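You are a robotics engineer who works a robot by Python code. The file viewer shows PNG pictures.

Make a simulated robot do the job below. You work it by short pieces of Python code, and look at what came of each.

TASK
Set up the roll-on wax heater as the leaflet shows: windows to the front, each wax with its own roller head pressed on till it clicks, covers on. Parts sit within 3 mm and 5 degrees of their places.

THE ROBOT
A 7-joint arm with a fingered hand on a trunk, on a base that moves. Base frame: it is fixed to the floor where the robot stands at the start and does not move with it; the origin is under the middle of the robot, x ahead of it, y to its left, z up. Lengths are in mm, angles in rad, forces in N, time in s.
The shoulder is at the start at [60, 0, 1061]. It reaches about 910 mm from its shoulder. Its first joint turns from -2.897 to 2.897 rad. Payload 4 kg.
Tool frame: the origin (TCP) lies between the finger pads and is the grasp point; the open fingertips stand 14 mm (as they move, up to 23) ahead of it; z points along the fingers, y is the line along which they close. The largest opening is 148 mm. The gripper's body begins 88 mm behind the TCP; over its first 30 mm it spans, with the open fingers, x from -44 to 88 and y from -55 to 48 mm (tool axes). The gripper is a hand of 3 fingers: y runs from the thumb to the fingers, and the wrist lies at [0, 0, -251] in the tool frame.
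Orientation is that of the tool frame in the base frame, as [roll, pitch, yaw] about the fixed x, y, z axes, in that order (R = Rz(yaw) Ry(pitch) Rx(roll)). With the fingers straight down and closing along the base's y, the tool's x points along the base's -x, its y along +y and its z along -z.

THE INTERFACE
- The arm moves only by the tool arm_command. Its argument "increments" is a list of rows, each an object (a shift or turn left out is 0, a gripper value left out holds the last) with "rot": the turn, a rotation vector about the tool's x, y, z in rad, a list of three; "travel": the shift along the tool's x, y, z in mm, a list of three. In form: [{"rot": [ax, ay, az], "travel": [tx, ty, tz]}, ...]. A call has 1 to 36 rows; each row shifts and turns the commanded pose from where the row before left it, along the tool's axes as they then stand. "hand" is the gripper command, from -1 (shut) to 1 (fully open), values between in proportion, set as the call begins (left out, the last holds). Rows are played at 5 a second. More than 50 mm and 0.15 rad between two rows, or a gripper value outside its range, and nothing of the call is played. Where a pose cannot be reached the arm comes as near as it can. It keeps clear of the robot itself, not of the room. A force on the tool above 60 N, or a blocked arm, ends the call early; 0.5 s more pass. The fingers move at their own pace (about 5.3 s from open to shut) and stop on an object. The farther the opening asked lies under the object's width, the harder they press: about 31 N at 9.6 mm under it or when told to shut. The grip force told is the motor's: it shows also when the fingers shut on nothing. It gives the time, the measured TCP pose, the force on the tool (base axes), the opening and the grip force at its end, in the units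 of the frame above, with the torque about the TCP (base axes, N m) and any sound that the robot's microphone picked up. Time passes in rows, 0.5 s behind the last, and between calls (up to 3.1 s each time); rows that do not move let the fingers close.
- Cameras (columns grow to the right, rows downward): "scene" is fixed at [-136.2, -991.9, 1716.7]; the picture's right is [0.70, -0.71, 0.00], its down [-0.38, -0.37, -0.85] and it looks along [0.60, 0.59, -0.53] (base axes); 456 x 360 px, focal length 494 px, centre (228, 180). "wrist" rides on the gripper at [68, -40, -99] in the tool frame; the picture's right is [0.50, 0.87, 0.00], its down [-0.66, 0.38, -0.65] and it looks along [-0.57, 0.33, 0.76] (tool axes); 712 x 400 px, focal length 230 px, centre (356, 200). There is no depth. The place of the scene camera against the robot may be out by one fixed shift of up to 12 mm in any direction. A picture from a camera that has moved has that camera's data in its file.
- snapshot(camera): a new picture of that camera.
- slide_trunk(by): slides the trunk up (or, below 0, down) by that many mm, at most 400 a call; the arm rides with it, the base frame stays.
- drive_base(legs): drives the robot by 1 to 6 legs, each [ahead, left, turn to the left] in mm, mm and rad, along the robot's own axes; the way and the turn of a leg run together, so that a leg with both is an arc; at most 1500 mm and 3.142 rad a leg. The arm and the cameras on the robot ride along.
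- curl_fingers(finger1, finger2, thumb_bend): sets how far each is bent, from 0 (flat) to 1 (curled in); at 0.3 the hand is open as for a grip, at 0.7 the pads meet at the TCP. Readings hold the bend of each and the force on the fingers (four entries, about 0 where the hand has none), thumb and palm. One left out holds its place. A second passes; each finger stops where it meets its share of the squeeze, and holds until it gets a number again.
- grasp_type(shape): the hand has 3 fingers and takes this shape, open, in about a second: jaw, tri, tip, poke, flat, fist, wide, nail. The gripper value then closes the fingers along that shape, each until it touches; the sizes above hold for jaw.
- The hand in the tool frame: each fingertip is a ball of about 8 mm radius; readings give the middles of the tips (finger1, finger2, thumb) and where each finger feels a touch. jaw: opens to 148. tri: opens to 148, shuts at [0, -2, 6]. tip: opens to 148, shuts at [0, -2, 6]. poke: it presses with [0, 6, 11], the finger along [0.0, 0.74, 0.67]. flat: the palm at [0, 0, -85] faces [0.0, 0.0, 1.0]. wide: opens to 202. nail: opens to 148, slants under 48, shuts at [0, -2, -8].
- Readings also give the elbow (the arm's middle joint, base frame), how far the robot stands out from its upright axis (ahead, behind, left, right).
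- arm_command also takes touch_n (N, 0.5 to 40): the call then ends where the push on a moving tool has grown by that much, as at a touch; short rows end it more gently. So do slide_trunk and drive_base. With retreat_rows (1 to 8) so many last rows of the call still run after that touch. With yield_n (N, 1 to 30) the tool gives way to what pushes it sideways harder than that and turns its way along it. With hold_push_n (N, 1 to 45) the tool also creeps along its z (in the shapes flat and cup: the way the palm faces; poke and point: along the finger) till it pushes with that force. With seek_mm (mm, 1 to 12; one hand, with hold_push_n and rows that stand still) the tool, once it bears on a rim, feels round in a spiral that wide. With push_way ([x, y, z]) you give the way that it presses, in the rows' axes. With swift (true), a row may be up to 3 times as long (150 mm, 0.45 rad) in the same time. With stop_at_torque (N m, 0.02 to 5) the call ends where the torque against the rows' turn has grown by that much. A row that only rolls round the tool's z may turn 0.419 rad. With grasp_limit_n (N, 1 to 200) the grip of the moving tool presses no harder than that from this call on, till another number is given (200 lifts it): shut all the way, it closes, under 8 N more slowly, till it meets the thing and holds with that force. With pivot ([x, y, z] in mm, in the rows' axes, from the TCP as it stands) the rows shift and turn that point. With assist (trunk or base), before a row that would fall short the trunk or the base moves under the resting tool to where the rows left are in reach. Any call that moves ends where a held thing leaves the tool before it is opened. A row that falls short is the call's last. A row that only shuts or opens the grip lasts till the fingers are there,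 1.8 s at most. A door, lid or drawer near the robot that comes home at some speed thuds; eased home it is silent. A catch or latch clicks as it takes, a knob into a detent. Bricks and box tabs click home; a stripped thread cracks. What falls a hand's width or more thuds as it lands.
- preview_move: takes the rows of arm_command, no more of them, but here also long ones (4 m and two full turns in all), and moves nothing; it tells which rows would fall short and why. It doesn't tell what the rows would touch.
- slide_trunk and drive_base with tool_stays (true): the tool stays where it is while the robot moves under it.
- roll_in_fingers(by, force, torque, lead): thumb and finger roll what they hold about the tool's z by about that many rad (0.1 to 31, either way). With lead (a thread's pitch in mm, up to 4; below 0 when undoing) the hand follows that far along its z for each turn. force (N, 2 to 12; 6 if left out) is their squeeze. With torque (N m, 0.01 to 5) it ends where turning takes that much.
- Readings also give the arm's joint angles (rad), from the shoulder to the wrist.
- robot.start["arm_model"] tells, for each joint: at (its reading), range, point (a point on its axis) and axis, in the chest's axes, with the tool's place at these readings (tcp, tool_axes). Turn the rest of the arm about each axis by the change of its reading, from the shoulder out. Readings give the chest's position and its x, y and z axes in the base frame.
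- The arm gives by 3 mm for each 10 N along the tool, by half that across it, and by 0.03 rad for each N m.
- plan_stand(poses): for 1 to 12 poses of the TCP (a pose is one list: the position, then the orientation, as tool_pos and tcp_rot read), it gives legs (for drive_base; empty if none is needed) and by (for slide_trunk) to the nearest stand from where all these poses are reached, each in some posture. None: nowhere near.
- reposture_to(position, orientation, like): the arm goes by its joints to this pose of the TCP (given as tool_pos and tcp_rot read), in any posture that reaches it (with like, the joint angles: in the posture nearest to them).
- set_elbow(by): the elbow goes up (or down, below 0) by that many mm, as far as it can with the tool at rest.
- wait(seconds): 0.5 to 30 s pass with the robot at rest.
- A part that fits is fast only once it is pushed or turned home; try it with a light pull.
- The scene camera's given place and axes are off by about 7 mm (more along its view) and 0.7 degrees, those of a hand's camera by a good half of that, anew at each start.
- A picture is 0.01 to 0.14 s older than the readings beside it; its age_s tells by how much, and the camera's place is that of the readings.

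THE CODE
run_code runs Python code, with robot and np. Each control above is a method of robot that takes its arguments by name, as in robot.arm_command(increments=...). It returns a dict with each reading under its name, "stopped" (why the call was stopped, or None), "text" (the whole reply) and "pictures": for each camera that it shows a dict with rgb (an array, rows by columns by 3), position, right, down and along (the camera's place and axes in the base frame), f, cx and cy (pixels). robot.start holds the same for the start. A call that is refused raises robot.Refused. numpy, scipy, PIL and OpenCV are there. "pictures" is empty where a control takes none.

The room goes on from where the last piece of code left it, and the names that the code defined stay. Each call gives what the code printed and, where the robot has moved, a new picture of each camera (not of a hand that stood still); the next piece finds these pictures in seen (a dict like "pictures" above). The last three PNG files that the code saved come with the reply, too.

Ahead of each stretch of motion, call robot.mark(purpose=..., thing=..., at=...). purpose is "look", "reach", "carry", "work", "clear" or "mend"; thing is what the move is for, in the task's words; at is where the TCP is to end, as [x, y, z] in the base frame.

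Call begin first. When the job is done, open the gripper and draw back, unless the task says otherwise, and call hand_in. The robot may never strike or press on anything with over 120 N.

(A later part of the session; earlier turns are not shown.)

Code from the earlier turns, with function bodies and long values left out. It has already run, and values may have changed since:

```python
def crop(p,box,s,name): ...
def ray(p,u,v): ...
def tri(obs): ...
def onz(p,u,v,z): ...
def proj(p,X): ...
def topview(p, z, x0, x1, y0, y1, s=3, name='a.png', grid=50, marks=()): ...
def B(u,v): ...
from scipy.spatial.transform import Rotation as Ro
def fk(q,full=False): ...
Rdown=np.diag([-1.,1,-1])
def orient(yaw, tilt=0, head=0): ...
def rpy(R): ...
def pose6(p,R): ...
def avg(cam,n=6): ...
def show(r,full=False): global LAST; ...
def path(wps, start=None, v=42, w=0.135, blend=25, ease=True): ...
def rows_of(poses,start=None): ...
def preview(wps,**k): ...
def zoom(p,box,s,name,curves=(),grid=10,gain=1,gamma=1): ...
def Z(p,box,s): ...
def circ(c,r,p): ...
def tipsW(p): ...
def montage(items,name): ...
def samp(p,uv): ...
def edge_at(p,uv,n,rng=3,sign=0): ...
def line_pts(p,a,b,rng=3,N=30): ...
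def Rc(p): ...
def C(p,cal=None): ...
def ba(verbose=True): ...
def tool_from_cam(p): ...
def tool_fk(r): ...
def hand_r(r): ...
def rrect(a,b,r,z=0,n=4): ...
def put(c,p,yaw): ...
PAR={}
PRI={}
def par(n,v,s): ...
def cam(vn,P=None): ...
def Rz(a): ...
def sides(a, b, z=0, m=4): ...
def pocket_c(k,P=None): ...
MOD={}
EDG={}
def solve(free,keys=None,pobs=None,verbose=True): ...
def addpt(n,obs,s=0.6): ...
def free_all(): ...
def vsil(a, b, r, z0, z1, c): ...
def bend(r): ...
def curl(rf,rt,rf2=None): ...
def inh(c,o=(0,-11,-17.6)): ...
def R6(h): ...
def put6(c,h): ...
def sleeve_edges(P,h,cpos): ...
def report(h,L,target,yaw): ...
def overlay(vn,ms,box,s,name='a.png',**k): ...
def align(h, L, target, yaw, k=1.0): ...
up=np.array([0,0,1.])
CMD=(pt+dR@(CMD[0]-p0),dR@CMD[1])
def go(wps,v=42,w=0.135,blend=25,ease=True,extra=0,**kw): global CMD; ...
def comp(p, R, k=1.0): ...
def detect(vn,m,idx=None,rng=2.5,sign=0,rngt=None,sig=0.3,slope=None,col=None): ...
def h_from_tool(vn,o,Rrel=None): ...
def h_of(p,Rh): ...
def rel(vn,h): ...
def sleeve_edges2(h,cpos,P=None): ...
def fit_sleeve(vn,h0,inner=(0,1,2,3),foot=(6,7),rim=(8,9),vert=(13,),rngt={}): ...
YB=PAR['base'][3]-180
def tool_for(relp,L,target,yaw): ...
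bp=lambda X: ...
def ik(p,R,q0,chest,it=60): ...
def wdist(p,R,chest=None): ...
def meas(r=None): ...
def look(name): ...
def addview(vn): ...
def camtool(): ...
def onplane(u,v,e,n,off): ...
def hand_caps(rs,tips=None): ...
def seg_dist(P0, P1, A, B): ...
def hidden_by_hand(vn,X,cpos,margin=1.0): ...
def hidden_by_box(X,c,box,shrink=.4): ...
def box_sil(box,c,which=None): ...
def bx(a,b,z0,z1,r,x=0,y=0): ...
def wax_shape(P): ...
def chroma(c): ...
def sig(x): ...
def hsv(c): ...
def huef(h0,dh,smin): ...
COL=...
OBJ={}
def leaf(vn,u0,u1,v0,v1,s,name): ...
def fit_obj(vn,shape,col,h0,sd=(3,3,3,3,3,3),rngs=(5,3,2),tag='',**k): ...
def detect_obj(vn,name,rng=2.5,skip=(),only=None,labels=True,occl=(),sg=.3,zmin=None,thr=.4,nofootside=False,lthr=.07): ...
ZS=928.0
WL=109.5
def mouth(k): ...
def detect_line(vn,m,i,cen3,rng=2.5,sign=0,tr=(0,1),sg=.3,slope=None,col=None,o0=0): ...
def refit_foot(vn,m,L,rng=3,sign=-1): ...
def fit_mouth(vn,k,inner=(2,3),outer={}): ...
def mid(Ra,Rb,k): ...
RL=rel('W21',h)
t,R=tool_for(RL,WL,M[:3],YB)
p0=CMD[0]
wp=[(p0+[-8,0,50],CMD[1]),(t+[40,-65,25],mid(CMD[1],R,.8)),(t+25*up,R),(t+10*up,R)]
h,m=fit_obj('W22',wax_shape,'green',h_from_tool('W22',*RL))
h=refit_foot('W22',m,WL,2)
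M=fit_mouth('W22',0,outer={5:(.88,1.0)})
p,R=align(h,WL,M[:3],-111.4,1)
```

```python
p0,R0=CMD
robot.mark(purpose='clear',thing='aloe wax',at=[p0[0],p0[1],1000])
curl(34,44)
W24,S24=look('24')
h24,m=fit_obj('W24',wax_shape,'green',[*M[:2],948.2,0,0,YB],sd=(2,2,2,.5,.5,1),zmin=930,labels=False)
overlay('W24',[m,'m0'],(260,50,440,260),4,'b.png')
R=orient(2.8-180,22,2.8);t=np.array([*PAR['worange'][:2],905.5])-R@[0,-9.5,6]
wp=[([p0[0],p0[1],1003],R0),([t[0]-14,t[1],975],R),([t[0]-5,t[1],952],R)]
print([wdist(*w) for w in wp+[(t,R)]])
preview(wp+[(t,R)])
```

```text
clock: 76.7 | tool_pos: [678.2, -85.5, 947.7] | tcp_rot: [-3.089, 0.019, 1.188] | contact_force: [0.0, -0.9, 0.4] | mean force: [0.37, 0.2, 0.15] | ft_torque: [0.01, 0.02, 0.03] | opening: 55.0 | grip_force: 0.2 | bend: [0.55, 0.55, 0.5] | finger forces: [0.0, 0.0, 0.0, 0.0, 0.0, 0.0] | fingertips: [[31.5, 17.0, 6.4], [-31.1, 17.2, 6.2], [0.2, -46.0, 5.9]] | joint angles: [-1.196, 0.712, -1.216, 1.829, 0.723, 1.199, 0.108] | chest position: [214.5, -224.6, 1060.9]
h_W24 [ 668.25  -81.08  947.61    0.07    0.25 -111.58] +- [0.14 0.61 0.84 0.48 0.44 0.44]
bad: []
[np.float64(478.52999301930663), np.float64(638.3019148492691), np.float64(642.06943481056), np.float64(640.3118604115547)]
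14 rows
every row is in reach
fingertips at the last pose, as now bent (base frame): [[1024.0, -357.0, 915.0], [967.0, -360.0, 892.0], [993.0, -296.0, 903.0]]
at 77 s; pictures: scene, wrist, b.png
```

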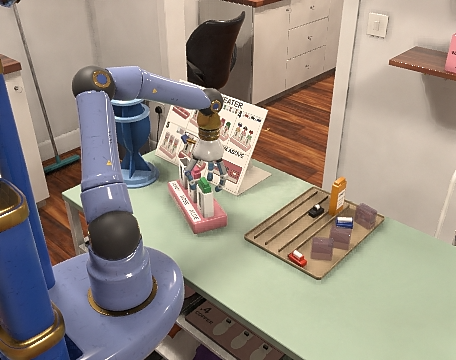

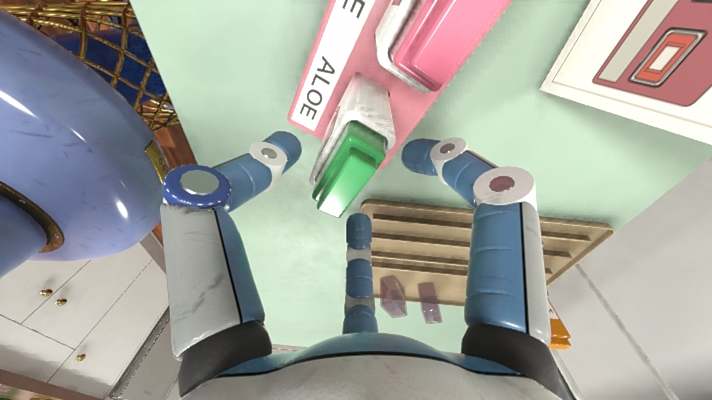

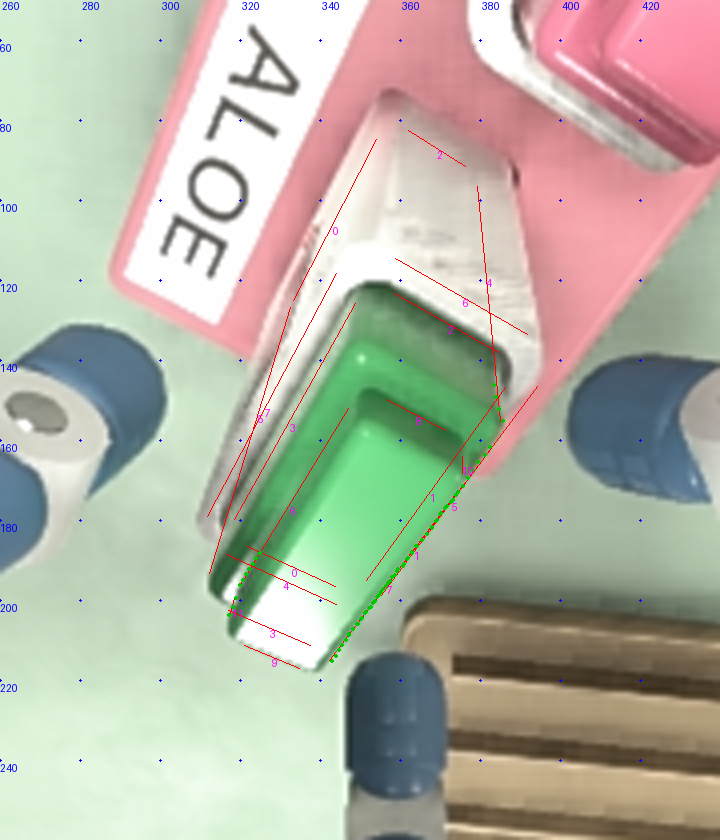

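```python
robot.mark(purpose='reach',thing='honey wax',at=t.tolist())
go(wp,blend=20)
W25,S25=look('25')
h,m=fit_obj('W25',wax_shape,'orange',[*PAR['worange'][:2],916.8,0,0,2.8-180],sd=(3,3,1,.1,.1,1),nofootside=True);print(PAR['worange'])
overlay('W25',[m],(220,40,500,280),4)
```

```text
clock: 80.0 | tool_pos: [988.1, -341.3, 949.4] | tcp_rot: [-3.138, -0.382, 0.046] | contact_force: [-1.5, 0.4, -0.5] | ft_torque: [-0.01, -0.03, -0.03] | opening: 54.5 | grip_force: 0.1 | bend: [0.55, 0.55, 0.5] | finger forces: [0.1, 0.0, 0.1, 0.1, 0.1, 0.0] | fingertips: [[31.4, 17.6, 6.0], [-30.7, 18.5, 5.8], [0.6, -45.4, 5.9]] | joint angles: [-0.127, 1.196, -1.079, 0.733, 1.173, 1.227, 0.983] | joints allow a turn about the tool's z of: [1.92, -4.014] | chest position: [214.7, -224.7, 1061.5]
  rows 13 at [ 987.195 -341.64   949.069] err [ 0.465 -0.777 -2.931] [ 0.16  0.1  -0.12]
h_W25 [ 994.32 -331.7   916.71    0.07   -0.05 -177.58] +- [0.11 0.14 0.5  0.09 0.09 0.38]
bad: [(('W25', 'h_W25@W25', 2), 0.7), (('W25', 'h_W25@W25', 3), 0.95), (('W25', 'h_W25@W25', 6), 1.54), (('W25', 'h_W25@W25', 7), 1.02), (('W25', 'h_W25@W25', 9), 0.77)]
[ 993.511 -331.265    2.879]
at 80 s; pictures: scene, wrist, a.png
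```

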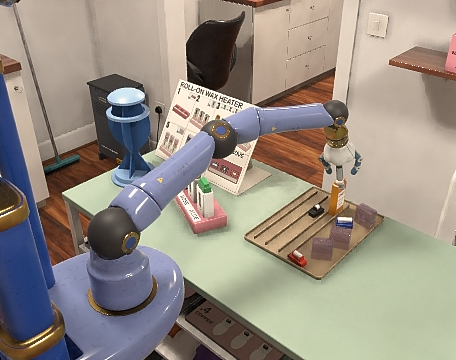

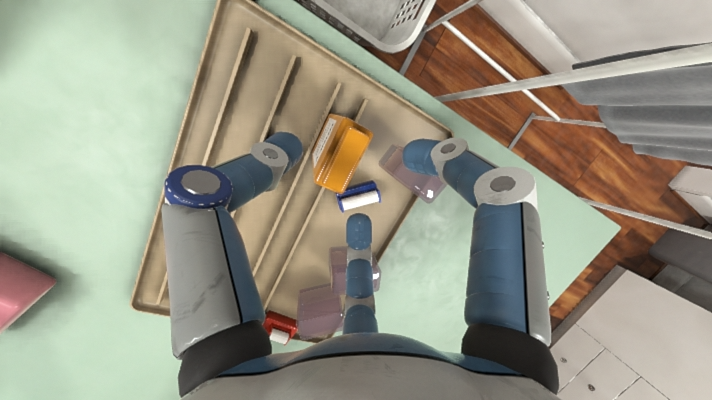

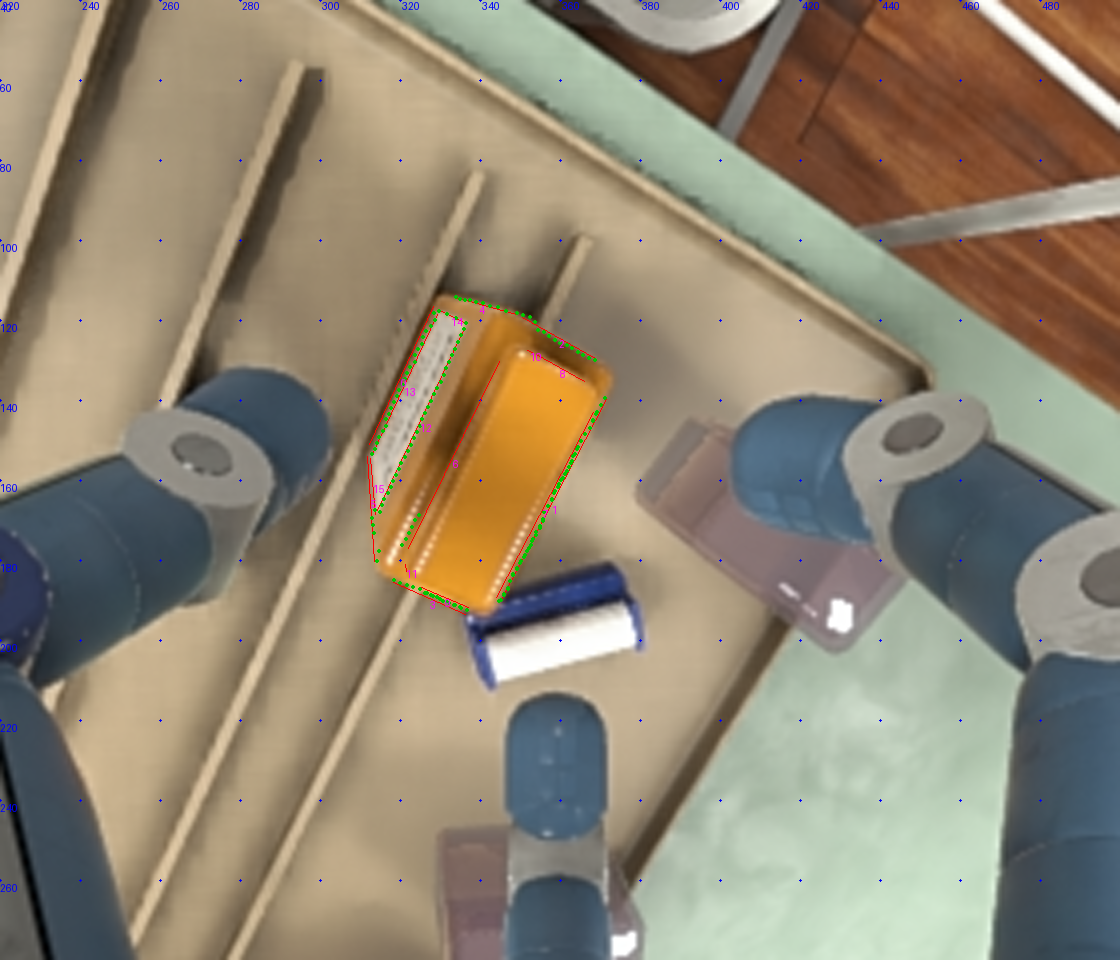

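```python
R=orient(2.7-180,22,2.7);t=np.array([994.2,-331.6,904.5])-R@[0,-9.6,6]
go([comp(t,R,.9)],v=20)
curl(13.5,22.5)
W26,S26=look('26')
h,m=fit_obj('W26',wax_shape,'orange',h,nofootside=True);print(put6(np.array([0,0,-109.5]),h))
overlay('W26',[m],(260,90,440,260),6)
```

```text
clock: 81.0 | tool_pos: [993.1, -340.9, 909.3] | tcp_rot: [-3.138, -0.382, 0.046] | contact_force: [0.2, 0.2, -0.2] | ft_torque: [0.05, -0.01, 0.01] | opening: 54.5 | grip_force: 0.0 | bend: [0.55, 0.55, 0.5] | finger forces: [0.0, 0.1, 0.0, 0.0, 0.1, 0.1] | fingertips: [[31.4, 17.6, 6.0], [-30.7, 18.5, 5.8], [0.6, -45.4, 5.9]] | joint angles: [-0.14, 1.257, -1.087, 0.757, 1.225, 1.175, 0.956] | joints allow a turn about the tool's z of: [1.92, -4.014] | chest position: [214.7, -224.7, 1061.0]
  rows 4 at [ 992.554 -340.41   909.721] err [ 0.565  0.186 -2.98 ] [ 0.35  0.25 -0.13]
clock: 82.4 | tool_pos: [993.1, -340.5, 909.8] | tcp_rot: [-3.136, -0.382, 0.046] | contact_force: [-0.6, 0.7, 0.5] | mean force: [-0.02, 0.22, 0.32] | ft_torque: [0.07, 0.02, 0.04] | opening: 20.5 | grip_force: 19.2 | bend: [0.68, 0.68, 0.62] | finger forces: [9.4, 9.3, 0.1, 0.0, 19.6, 0.1] | fingertips: [[10.1, 7.9, 4.9], [-10.3, 7.9, 5.4], [-0.3, -26.1, 6.2]] | touch: [[10.2, 2.0, 6.1], [-8.8, 2.1, 5.4], [0.3, -22.4, 7.4]] | joint angles: [-0.138, 1.255, -1.086, 0.757, 1.227, 1.175, 0.955] | chest position: [214.6, -224.6, 1060.9]
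h_W26 [ 994.46 -330.84  914.28   -0.3    -0.54 -179.53] +- [0.1  0.14 0.31 0.2  0.17 0.32]
bad: [(('W26', 'h_W26@W26', 5), 0.64), (('W26', 'h_W26@W26', 13), 0.82)]
[ 995.493 -331.413  804.788]
at 82 s; pictures: scene, wrist, a.png
```

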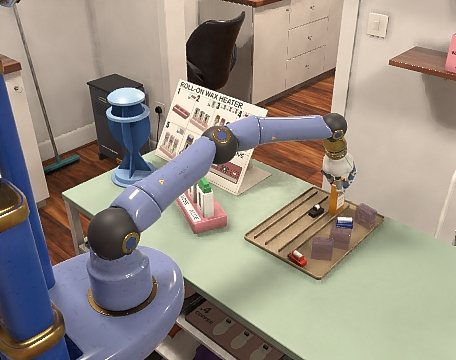

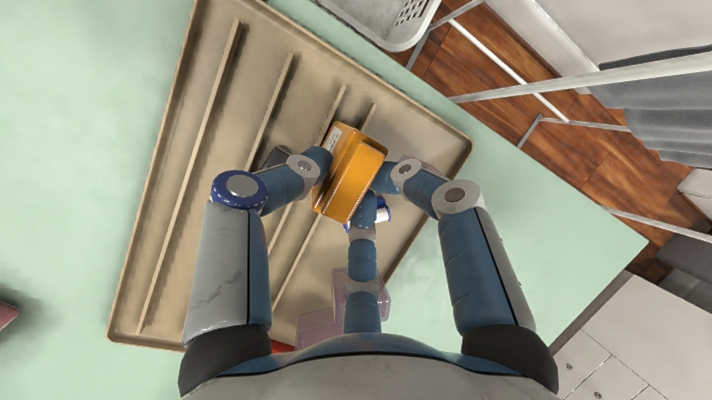

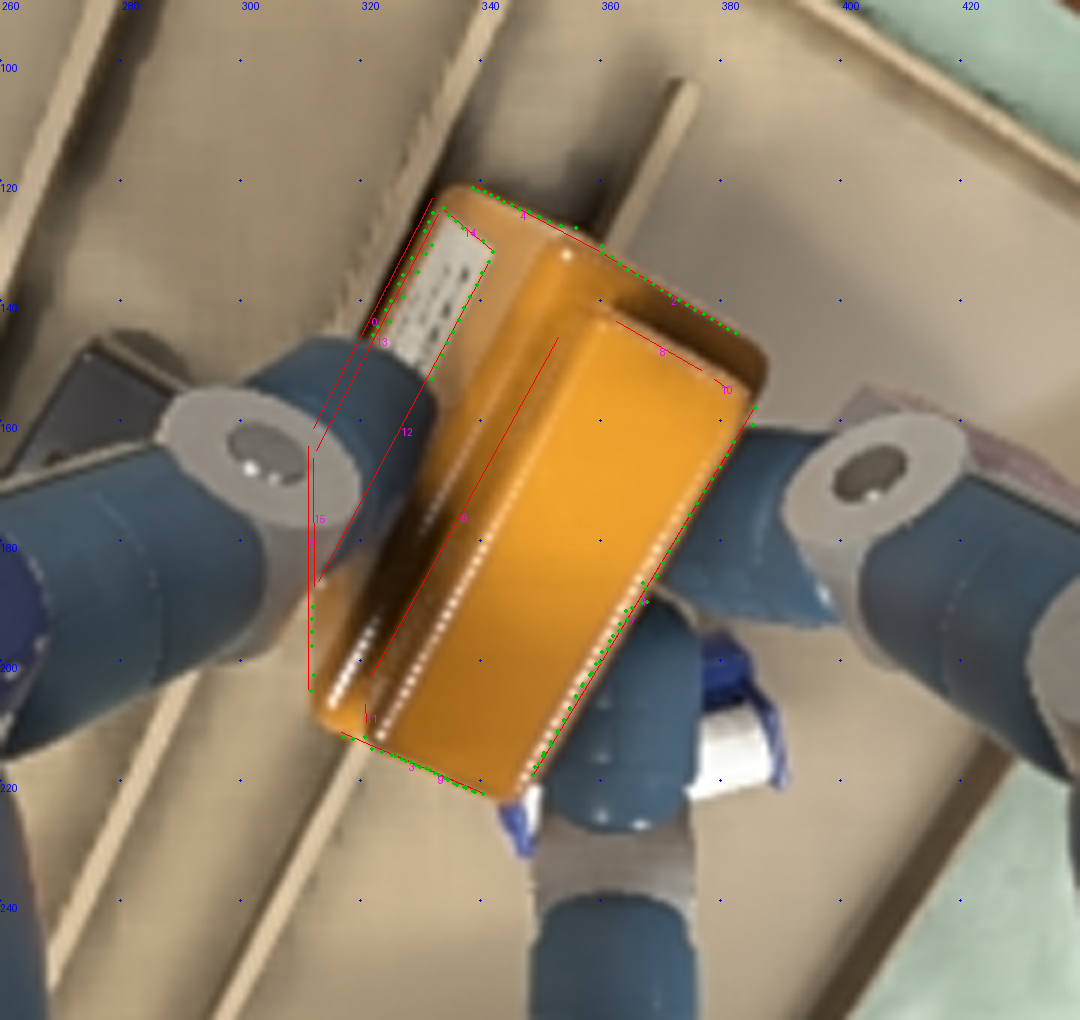

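```python
h,m=fit_obj('W26',wax_shape,'orange',[994.3,-331,916.5,0,0,-178],sd=(3,3,.3,2,2,2),nofootside=True)
M=np.array([*mouth(2),YB])
RL=rel('W26',h);t,R=tool_for(RL,WL,M[:3],YB)
p0=CMD[0]
wp=[(p0+[-12,0,55],CMD[1]),(t+[75,-125,42],mid(CMD[1],R,.7)),(t+42*up,R),(t+11*up,R)]
preview(wp+[(t-84*up,R)]);print([wdist(*w) for w in wp])
robot.mark(purpose='carry',thing='honey wax',at=(t-84*up).tolist())
go(wp,blend=28)
W27,S27=look('27')
h,m=fit_obj('W27',wax_shape,'orange',h_from_tool('W27',*RL),sd=(3,3,.5,3,3,3));print(RL[0],rel('W27',h)[0]);report(h,WL,M[:3],YB)
overlay('W27',[m,'m2'],(290,90,410,230),8)
zoom(cam('W27'),(290,90,410,230),8,'b.png',grid=20)
```

```text
h_W26 [ 994.79 -329.69  915.83   -0.87    0.12 -181.81] +- [0.1  0.11 0.23 0.19 0.17 0.34]
bad: [(('W26', 'h_W26@W26', 1), 1.01), (('W26', 'h_W26@W26', 2), 0.61), (('W26', 'h_W26@W26', 3), 0.6), (('W26', 'h_W26@W26', 13), 0.8)]
18 rows
every row is in reach
fingertips at the last pose, as now bent (base frame): [[752.0, 80.0, 946.0], [746.0, 63.0, 938.0], [717.0, 82.0, 941.0]]
[np.float64(638.1995482050597), np.float64(552.1688602168925), np.float64(545.7886007685584), np.float64(532.5563786648761)]
clock: 86.3 | tool_pos: [741.5, 70.8, 1042.4] | tcp_rot: [-3.118, -0.389, 1.27] | contact_force: [-0.2, -1.0, -2.0] | ft_torque: [0.0, -0.01, 0.01] | opening: 21.3 | grip_force: 16.2 | bend: [0.66, 0.65, 0.61] | finger forces: [8.2, 8.2, 0.1, 0.1, 16.3, 0.1] | fingertips: [[12.4, 9.4, 6.6], [-11.8, 9.4, 7.3], [-0.1, -24.7, 5.8]] | touch: [[13.0, 3.7, 5.9], [-11.7, 3.4, 7.2], [-0.8, -20.4, 5.5]] | joint angles: [-1.117, 0.637, -1.052, 1.496, 0.956, 1.255, 0.206] | joints allow a turn about the tool's z of: [2.967, -3.491] | chest position: [214.7, -224.5, 1060.5]
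  rows 16 at [ 741.15    70.929 1041.891] err [ 1.43  -0.808 -1.096] [0.18 0.08 0.04]
h_W27 [ 731.54   76.62 1046.98   -0.89   -7.96 -106.43] +- [0.13 0.12 0.29 0.29 0.16 0.55]
bad: [(('W27', 'h_W27@W27', 4), 0.64)]
[  4.856 -10.161  -3.762] [  4.315 -10.955  -3.475]
foot [746.705  74.917 938.55 ] off target (along, across, up) [-3.234 15.614 10.55 ] tilt [-0.894 -7.962] yaw off 4.936980589279955
at 86 s; pictures: scene, wrist, a.png, b.png
```

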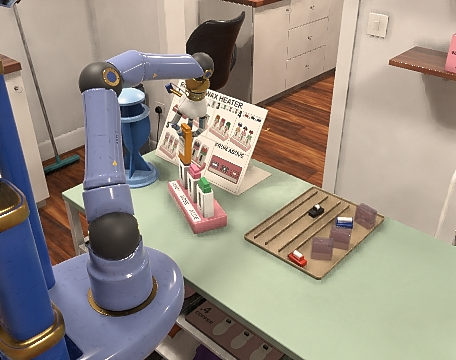

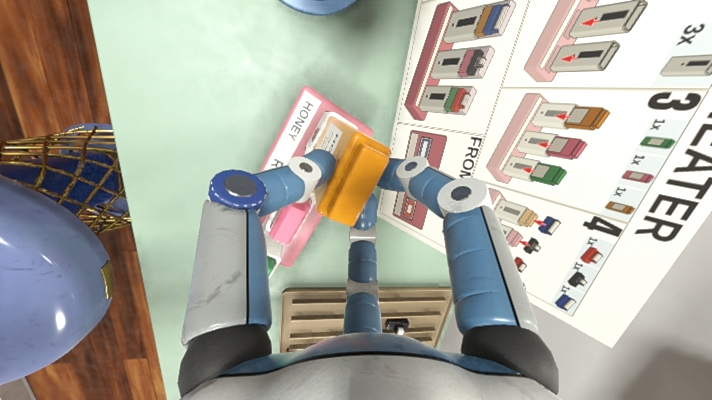

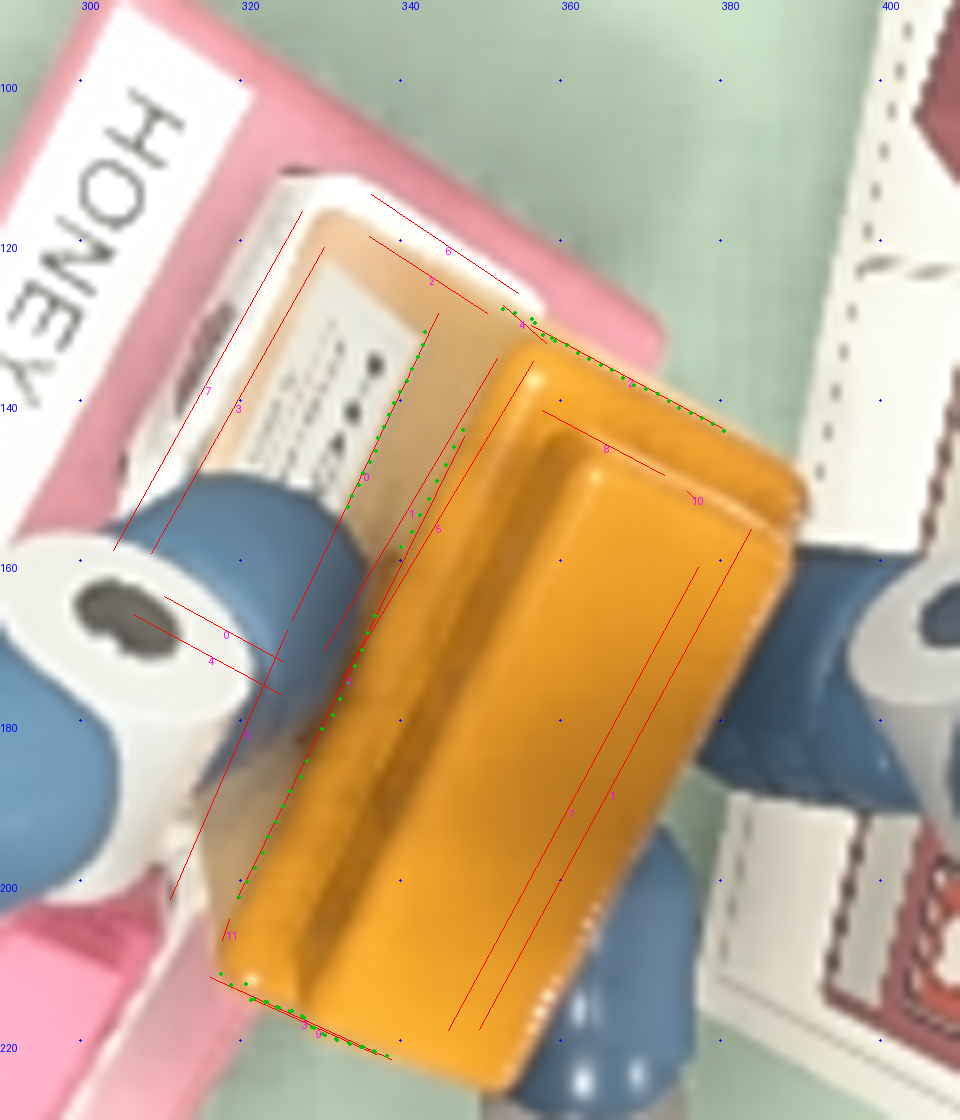

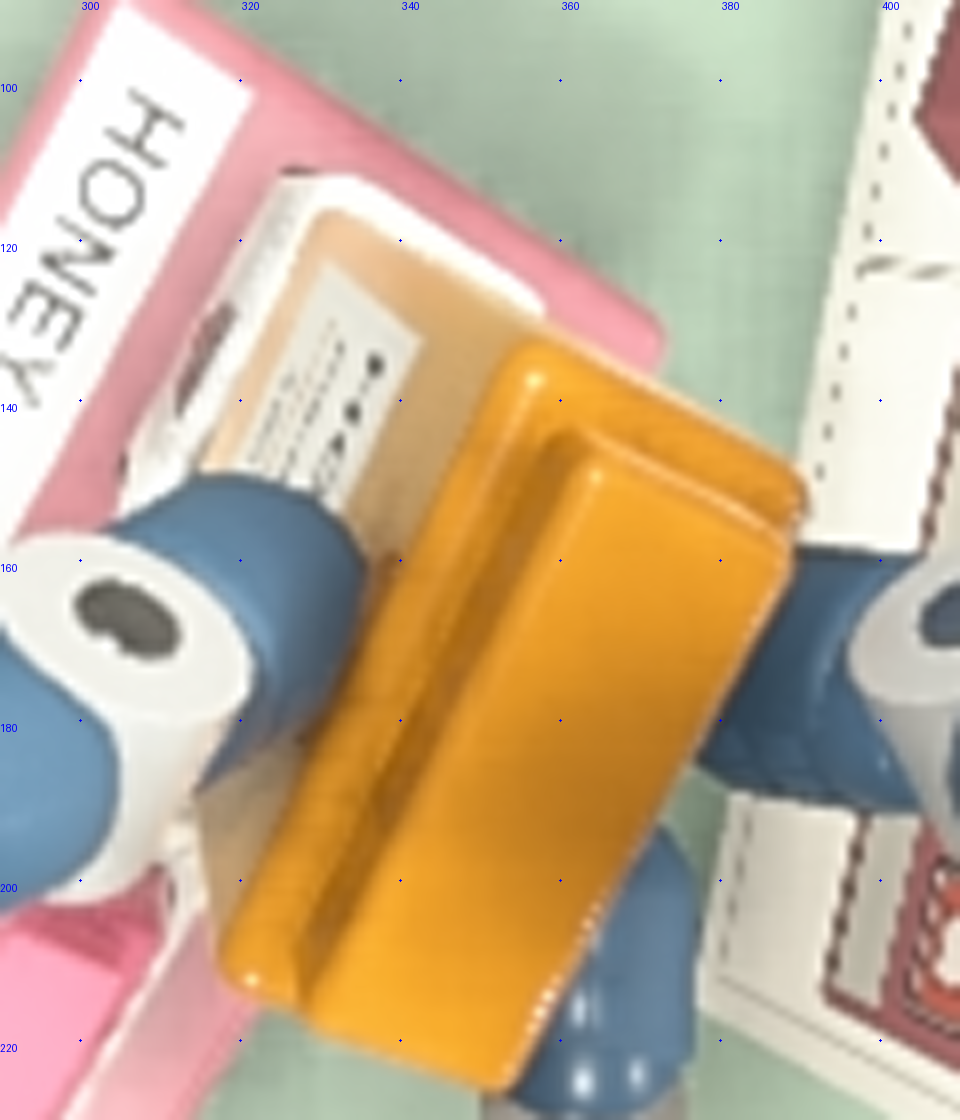

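```python
def manual(vn,shape,h0,box,s,pts,sd=(3,3,3,3,3,3),tag=''):
    n='h_'+vn+tag;par(n,h0,sd);OBJ[n]=(shape,lambda P:P[n],None);m=detect_obj(vn,n,1)
    for q in [q for q in EDG if q[1]==m]:EDG.pop(q)
    for i,e in pts.items(): EDG[(vn,m,i)]=(np.array(e)/s+box[:2],.5)
    solve([n],[q for q in EDG if q[1]==m],[])
    cen=put6(shape(PAR)[0][0][0],PAR[n]);c=cam(vn)
    for i,e in pts.items():
        A,B=proj(c,MOD[m](PAR)[i]);tt=np.sort((np.array(e)/s+box[:2]-A)@(B-A)/((B-A)@(B-A)))
        old=EDG[(vn,m,i)];detect_line(vn,m,i,cen,1.5,0,tr=(tt[0],tt[-1]));EDG.setdefault((vn,m,i),old)
    solve([n],[q for q in EDG if q[1]==m],[]);return PAR[n],m
h0=h_from_tool('W27',*RL)
h,m=manual('W27',wax_shape,h0,(290,90),8,{0:[(310,232),(204,464)],4:[(350,213),(520,312)],2:[(560,322),(770,447)],7:[(786,590),(533,1060)],9:[(335,1032),(480,1088)],3:[(245,996),(290,1010)],5:[(197,815),(215,940)],12:[(421,350),(341,503)],13:[(323,263),(240,466)],14:[(329,260),(420,341)]},sd=(3,3,1.5,3,3,3))
report(h,WL,M[:3],YB)
for vn in ('W17','W19'):
    PRI['m2']=(M.copy(),np.array([2,2,.2,.5]));fit_mouth(vn,2,inner=(),outer={4:(0,1),5:(0,.3)})
    detect_line(vn,'m2',3,M[:3],3,1,tr=(.7,1));solve(['m2'],[q for q in EDG if q[1]=='m2'],[])
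overlay('W27',[m,'m2','strip'],(285,85,405,230),8)
```

```text
h_W27 [ 736.07   75.82 1047.58    2.35    3.42 -106.13] +- [0.18 0.22 0.52 0.24 0.19 0.41]
bad: [(('W27', 'h_W27@W27', 2), 0.73)]
h_W27 [ 736.09   75.26 1046.73    2.87    3.55 -106.16] +- [0.11 0.12 0.31 0.16 0.13 0.28]
bad: [(('W27', 'h_W27@W27', 0), 0.77)]
foot [729.317  80.743 937.576] off target (along, across, up) [-2.322 -2.702  9.576] tilt [2.87  3.547] yaw off 5.211240572753468
m2 [ 731.08   77.28  928.   -111.37] +- [0.2  0.16 0.2  0.43]
bad: []
m2 [ 730.99   77.32  928.02 -111.38] +- [0.16 0.15 0.2  0.42]
bad: []
m2 [ 731.05   77.29  928.   -111.37] +- [0.16 0.12 0.2  0.37]
bad: []
m2 [ 730.87   77.38  928.1  -111.36] +- [0.12 0.1  0.19 0.35]
bad: []
at 86 s; pictures: a.png
```

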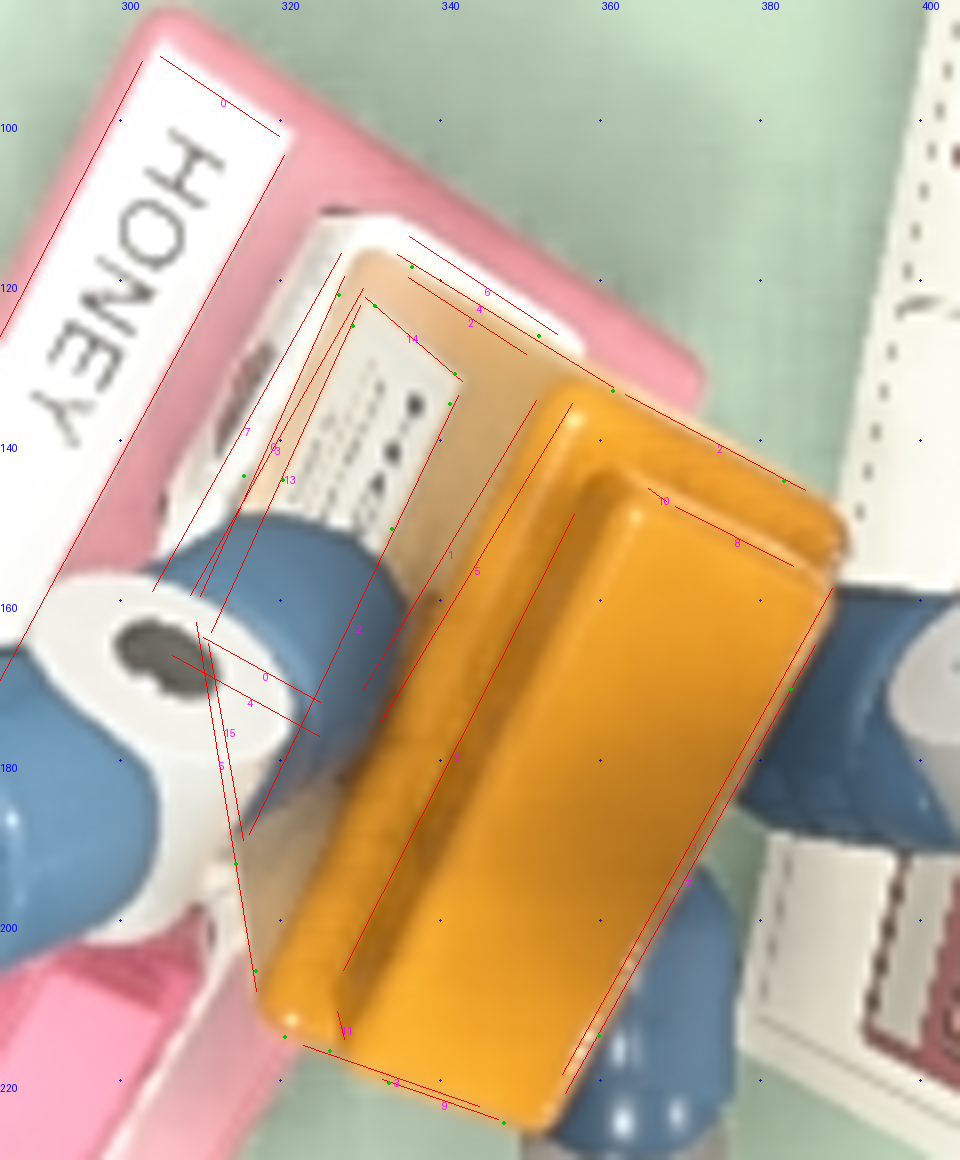

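```python
M=PAR['m2'].copy()
detect_line('W27','strip',0,MOD['strip'](PAR).mean((0,1)),3.5,-1,tr=(0,.85));detect_line('W27','strip',3,MOD['strip'](PAR).mean((0,1)),3,-1,tr=(.72,1))
detect_line('W27','m2',6,M[:3],3,-1)
PRI['vW27']=(np.zeros(6),np.array([1,1,1,.15,.15,.1]))
solve(['vW27'],[q for q in EDG if q[0]=='W27' and q[1] in('strip','m2')],[],verbose=2)
solve(['h_W27'],[q for q in EDG if q[1]==m],[]);h=PAR['h_W27'];report(h,WL,M[:3],YB)
p,R=align(h,WL,M[:3],YB,1)
print(p-CMD[0])
go([(p+4.5*up,R)],v=6,w=.04)
W28,S28=look('28')
h0=h_from_tool('W28',*rel('W27',h));par('h_W28',h0,3);OBJ['h_W28']=(wax_shape,lambda P:P['h_W28'],None);m=detect_obj('W28','h_W28',1,only=())
overlay('W28',[m,'m2','strip'],(290,90,410,235),8)
zoom(cam('W28'),(290,90,410,235),8,'b.png',grid=20)
```

```text
vW27 [-0.4   0.84  0.3  -0.14 -0.05 -0.03] +- [0.63 0.64 0.95 0.11 0.12 0.09]
bad: []
h_W27 [ 735.8    74.   1046.75    2.72    3.57 -106.17] +- [0.11 0.12 0.31 0.16 0.13 0.28]
bad: [(('W27', 'h_W27@W27', 0), 0.77)]
foot [728.981  79.192 937.59 ] off target (along, across, up) [-1.    -2.421  9.487] tilt [2.72  3.574] yaw off 5.1983505573539475
[-4.947  2.844 -8.788]
clock: 87.6 | tool_pos: [736.5, 75.6, 1039.4] | tcp_rot: [3.091, -0.358, 1.204] | contact_force: [-0.2, -1.0, -2.8] | ft_torque: [0.02, -0.01, 0.0] | opening: 21.3 | grip_force: 16.4 | bend: [0.66, 0.65, 0.61] | finger forces: [8.1, 8.2, 0.0, 0.0, 16.4, 0.0] | fingertips: [[12.4, 9.4, 6.6], [-11.8, 9.4, 7.3], [-0.1, -24.7, 5.8]] | touch: [[12.5, 3.8, 5.5], [-11.7, 3.7, 6.6], [0.5, -20.0, 5.6]] | joint angles: [-1.253, 0.637, -1.148, 1.567, 0.934, 1.154, 0.297] | joints allow a turn about the tool's z of: [2.793, -3.665] | chest position: [217.1, -225.5, 1059.9]
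  rows 5 at [ 736.432   74.793 1038.259] err [ 1.659  0.212 -0.44 ] [ 0.2   0.26 -0.06]
at 88 s; pictures: scene, wrist, a.png, b.png
```

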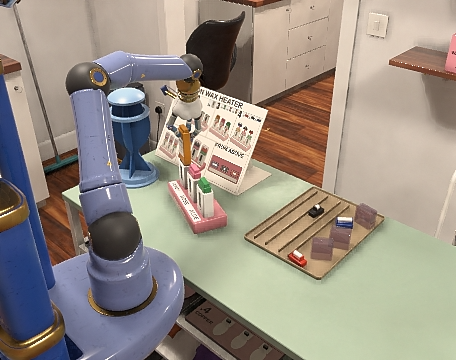

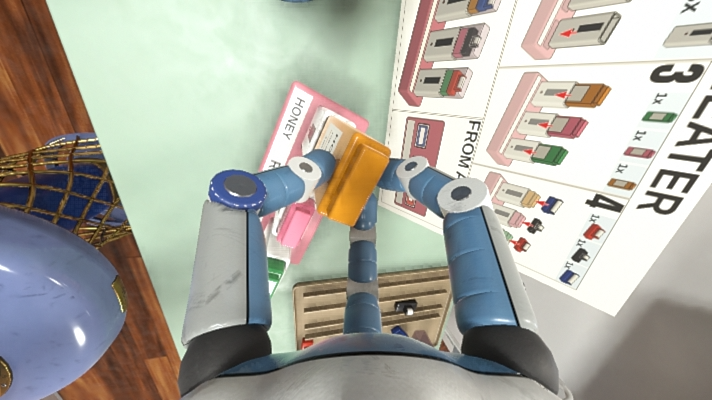

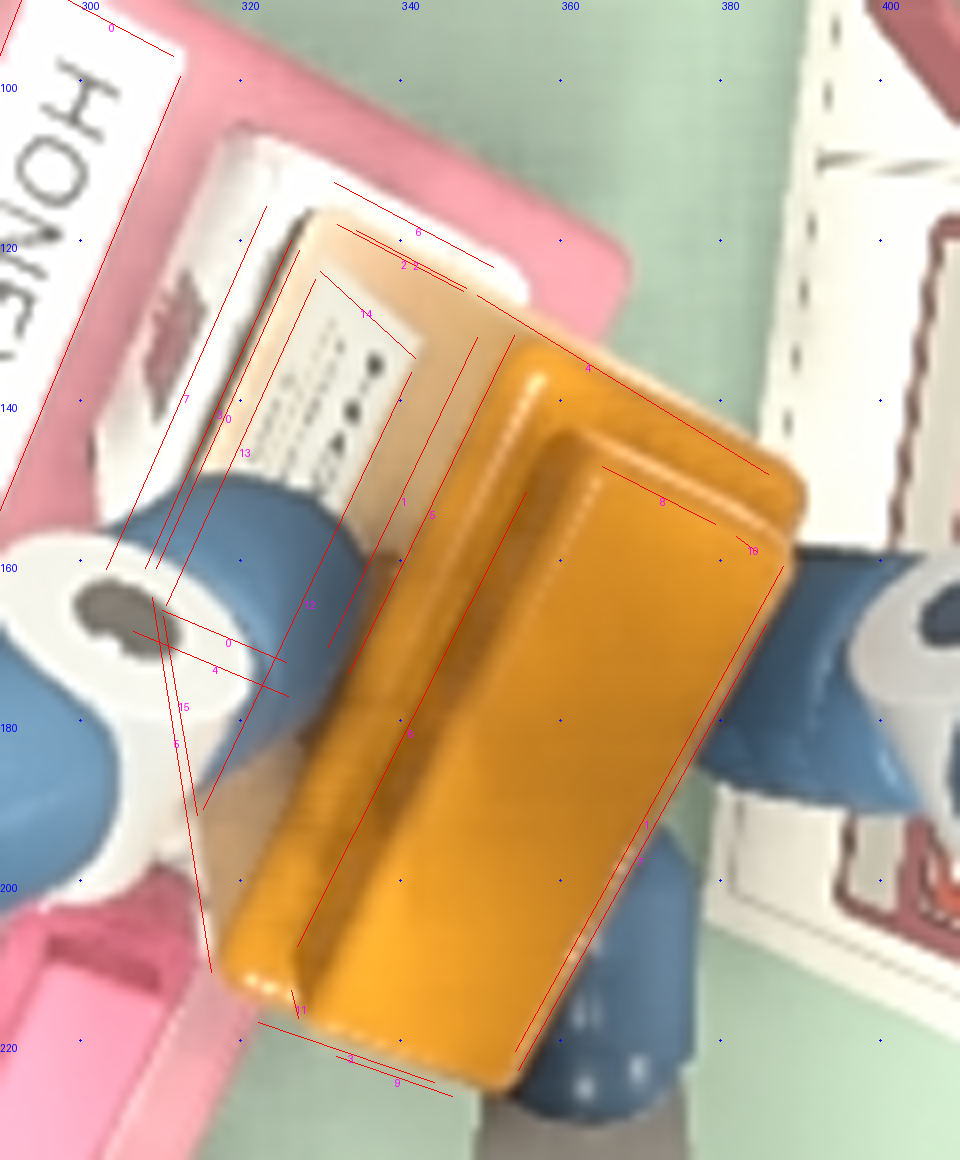

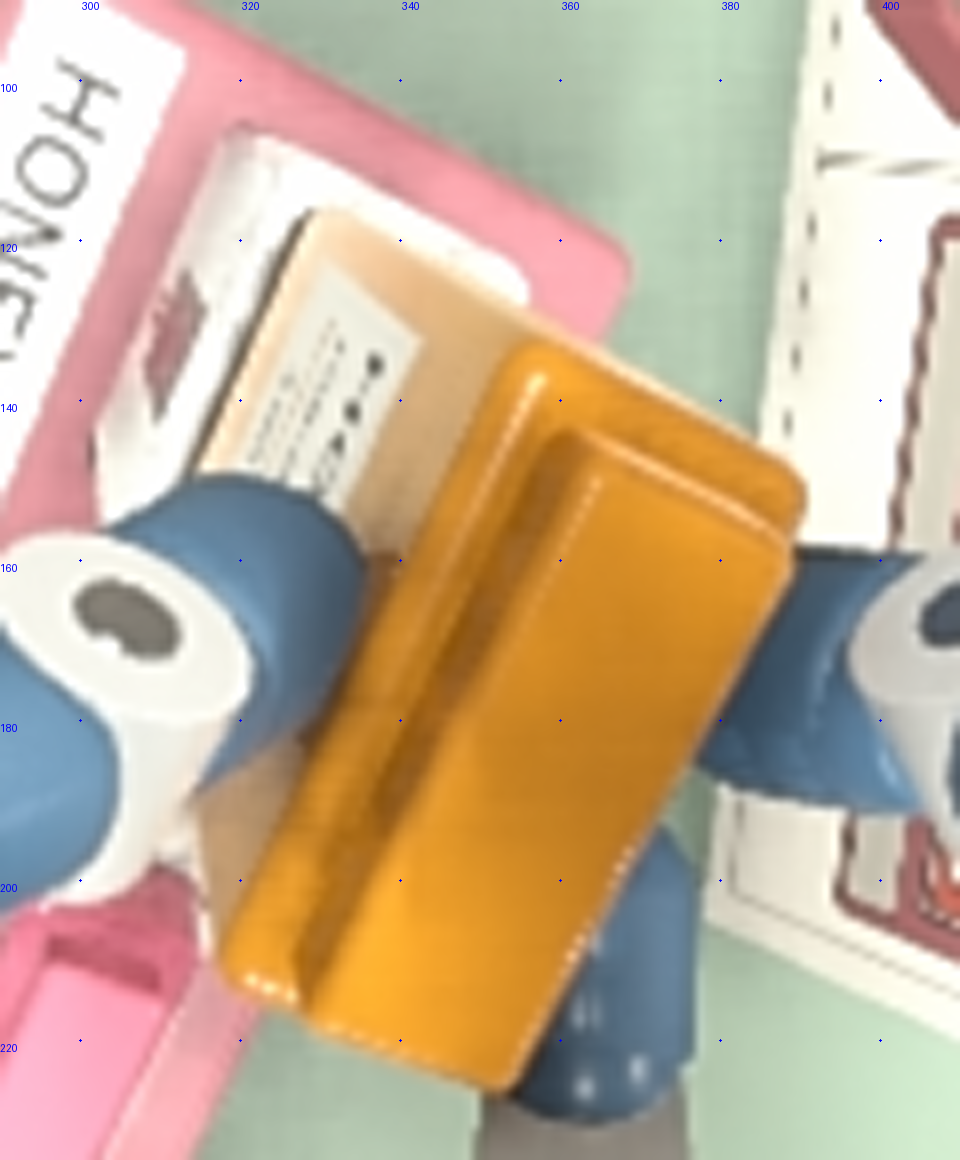

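```python
def vtool(vn):
    c=cam(vn);ct=camtool();R=Rc(c)@Rc(ct).T;return c['position']-R@ct['position'],R
def rel(vn,h):
    t,R=vtool(vn);return R.T@(h[:3]-t),R.T@R6(h)
def h_from_tool(vn,o,Rrel=None):
    t,R=vtool(vn);return h_of(t+R@np.array(o),R@(Rdown if Rrel is None else Rrel))
RL=rel('W27',h)
sc_=MOD['strip'](PAR).mean((0,1))
detect_line('W28','strip',0,sc_,3.5,-1,tr=(0,.85));detect_line('W28','strip',3,sc_,3,-1,tr=(.72,1))
detect_line('W28','m2',6,M[:3],3,-1);detect_line('W28','m2',3,M[:3],3,1,tr=(0,.65))
PRI['vW28']=(np.zeros(6),np.array([1,1,1,.15,.15,.1]));PRI['m2']=(M.copy(),np.array([1,1,.2,.7]))
solve(['vW28','m2'],[q for q in EDG if q[0]=='W28' and q[1] in('strip','m2')],[],verbose=2)
h28=h_from_tool('W28',*RL);M=PAR['m2'].copy();report(h28,WL,M[:3],M[3])
```

```text
vW28 [-0.3   1.05  0.35 -0.12 -0.03 -0.03] +- [0.64 0.7  0.94 0.12 0.12 0.1 ]
m2 [ 730.2    77.62  928.1  -111.37] +- [0.33 0.33 0.2  0.53]
bad: []
foot [730.937  78.524 933.2  ] off target (along, across, up) [-1.108  0.355  5.101] tilt [0.041 0.184] yaw off -0.10063172888992256
at 88 s; pictures: none, as the robot has not moved
```

```python
p,R=align(h28,WL,M[:3],YB,0.5)
r=go([(p+2.5*up,R),(p-84*up,R)],v=5,blend=0,ease=False,touch_n=6,extra=2)
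dep=p[2]-CMD[0][2];print('depth',dep)
if dep>75:
    robot.mark(purpose='clear',thing='honey wax',at=[*CMD[0][:2],1005])
    curl(34,44)
W29,S29=look('29')
zoom(cam('W2'),(255,0,345,70),12,'/tmp/z/1.png');zoom(cam('W21'),(295,200,365,270),10,'/tmp/z/2.png');montage(['/tmp/z/1.png','/tmp/z/2.png'],'a.png')
zoom(cam('W21'),(405,45,510,120),8,'/tmp/z/1.png',gamma=.7);zoom(cam('W7'),(390,35,490,125),8,'/tmp/z/2.png',gamma=.6);montage(['/tmp/z/1.png','/tmp/z/2.png'],'b.png')
zoom(cam('S29'),(280,190,385,275),12,'c.png')
```

```text
clock: 91.7 | tool_pos: [735.0, 73.9, 949.2] | tcp_rot: [3.089, -0.358, 1.204] | contact_force: [0.2, 0.6, -1.0] | mean force: [0.5, -0.41, -1.25] | ft_torque: [0.0, -0.04, -0.02] | opening: 21.3 | grip_force: 17.1 | bend: [0.66, 0.66, 0.61] | finger forces: [8.3, 8.4, 0.1, 0.0, 16.1, 0.0] | fingertips: [[12.4, 9.4, 6.6], [-11.8, 9.4, 7.3], [-0.1, -24.7, 5.8]] | touch: [[12.9, 3.7, 6.2], [-11.7, 4.6, 6.4], [0.0, -19.8, 5.1]] | joint angles: [-1.21, 0.721, -1.035, 1.714, 1.075, 0.979, 0.141] | joints allow a turn about the tool's z of: [2.967, -4.712] | chest position: [214.7, -226.1, 1060.9]
  rows 20 at [734.856  73.671 949.966] err [ 0.982 -0.049  0.36 ] [ 0.17  0.34 -0.14]
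depth 84.0
clock: 92.9 | tool_pos: [735.3, 75.3, 949.6] | tcp_rot: [3.091, -0.36, 1.204] | contact_force: [-0.4, 0.5, -0.8] | mean force: [-0.09, -0.09, -0.19] | ft_torque: [0.0, 0.04, 0.0] | opening: 55.2 | grip_force: 0.1 | bend: [0.55, 0.55, 0.5] | finger forces: [0.1, 0.0, 0.1, 0.0, 0.0, 0.0] | fingertips: [[30.1, 17.9, 6.0], [-31.1, 17.9, 6.0], [0.0, -43.9, 6.4]] | joint angles: [-1.208, 0.723, -1.033, 1.714, 1.077, 0.979, 0.14] | chest position: [214.6, -226.1, 1060.9]
at 93 s; pictures: scene, wrist, 2.png, b.png, c.png
```

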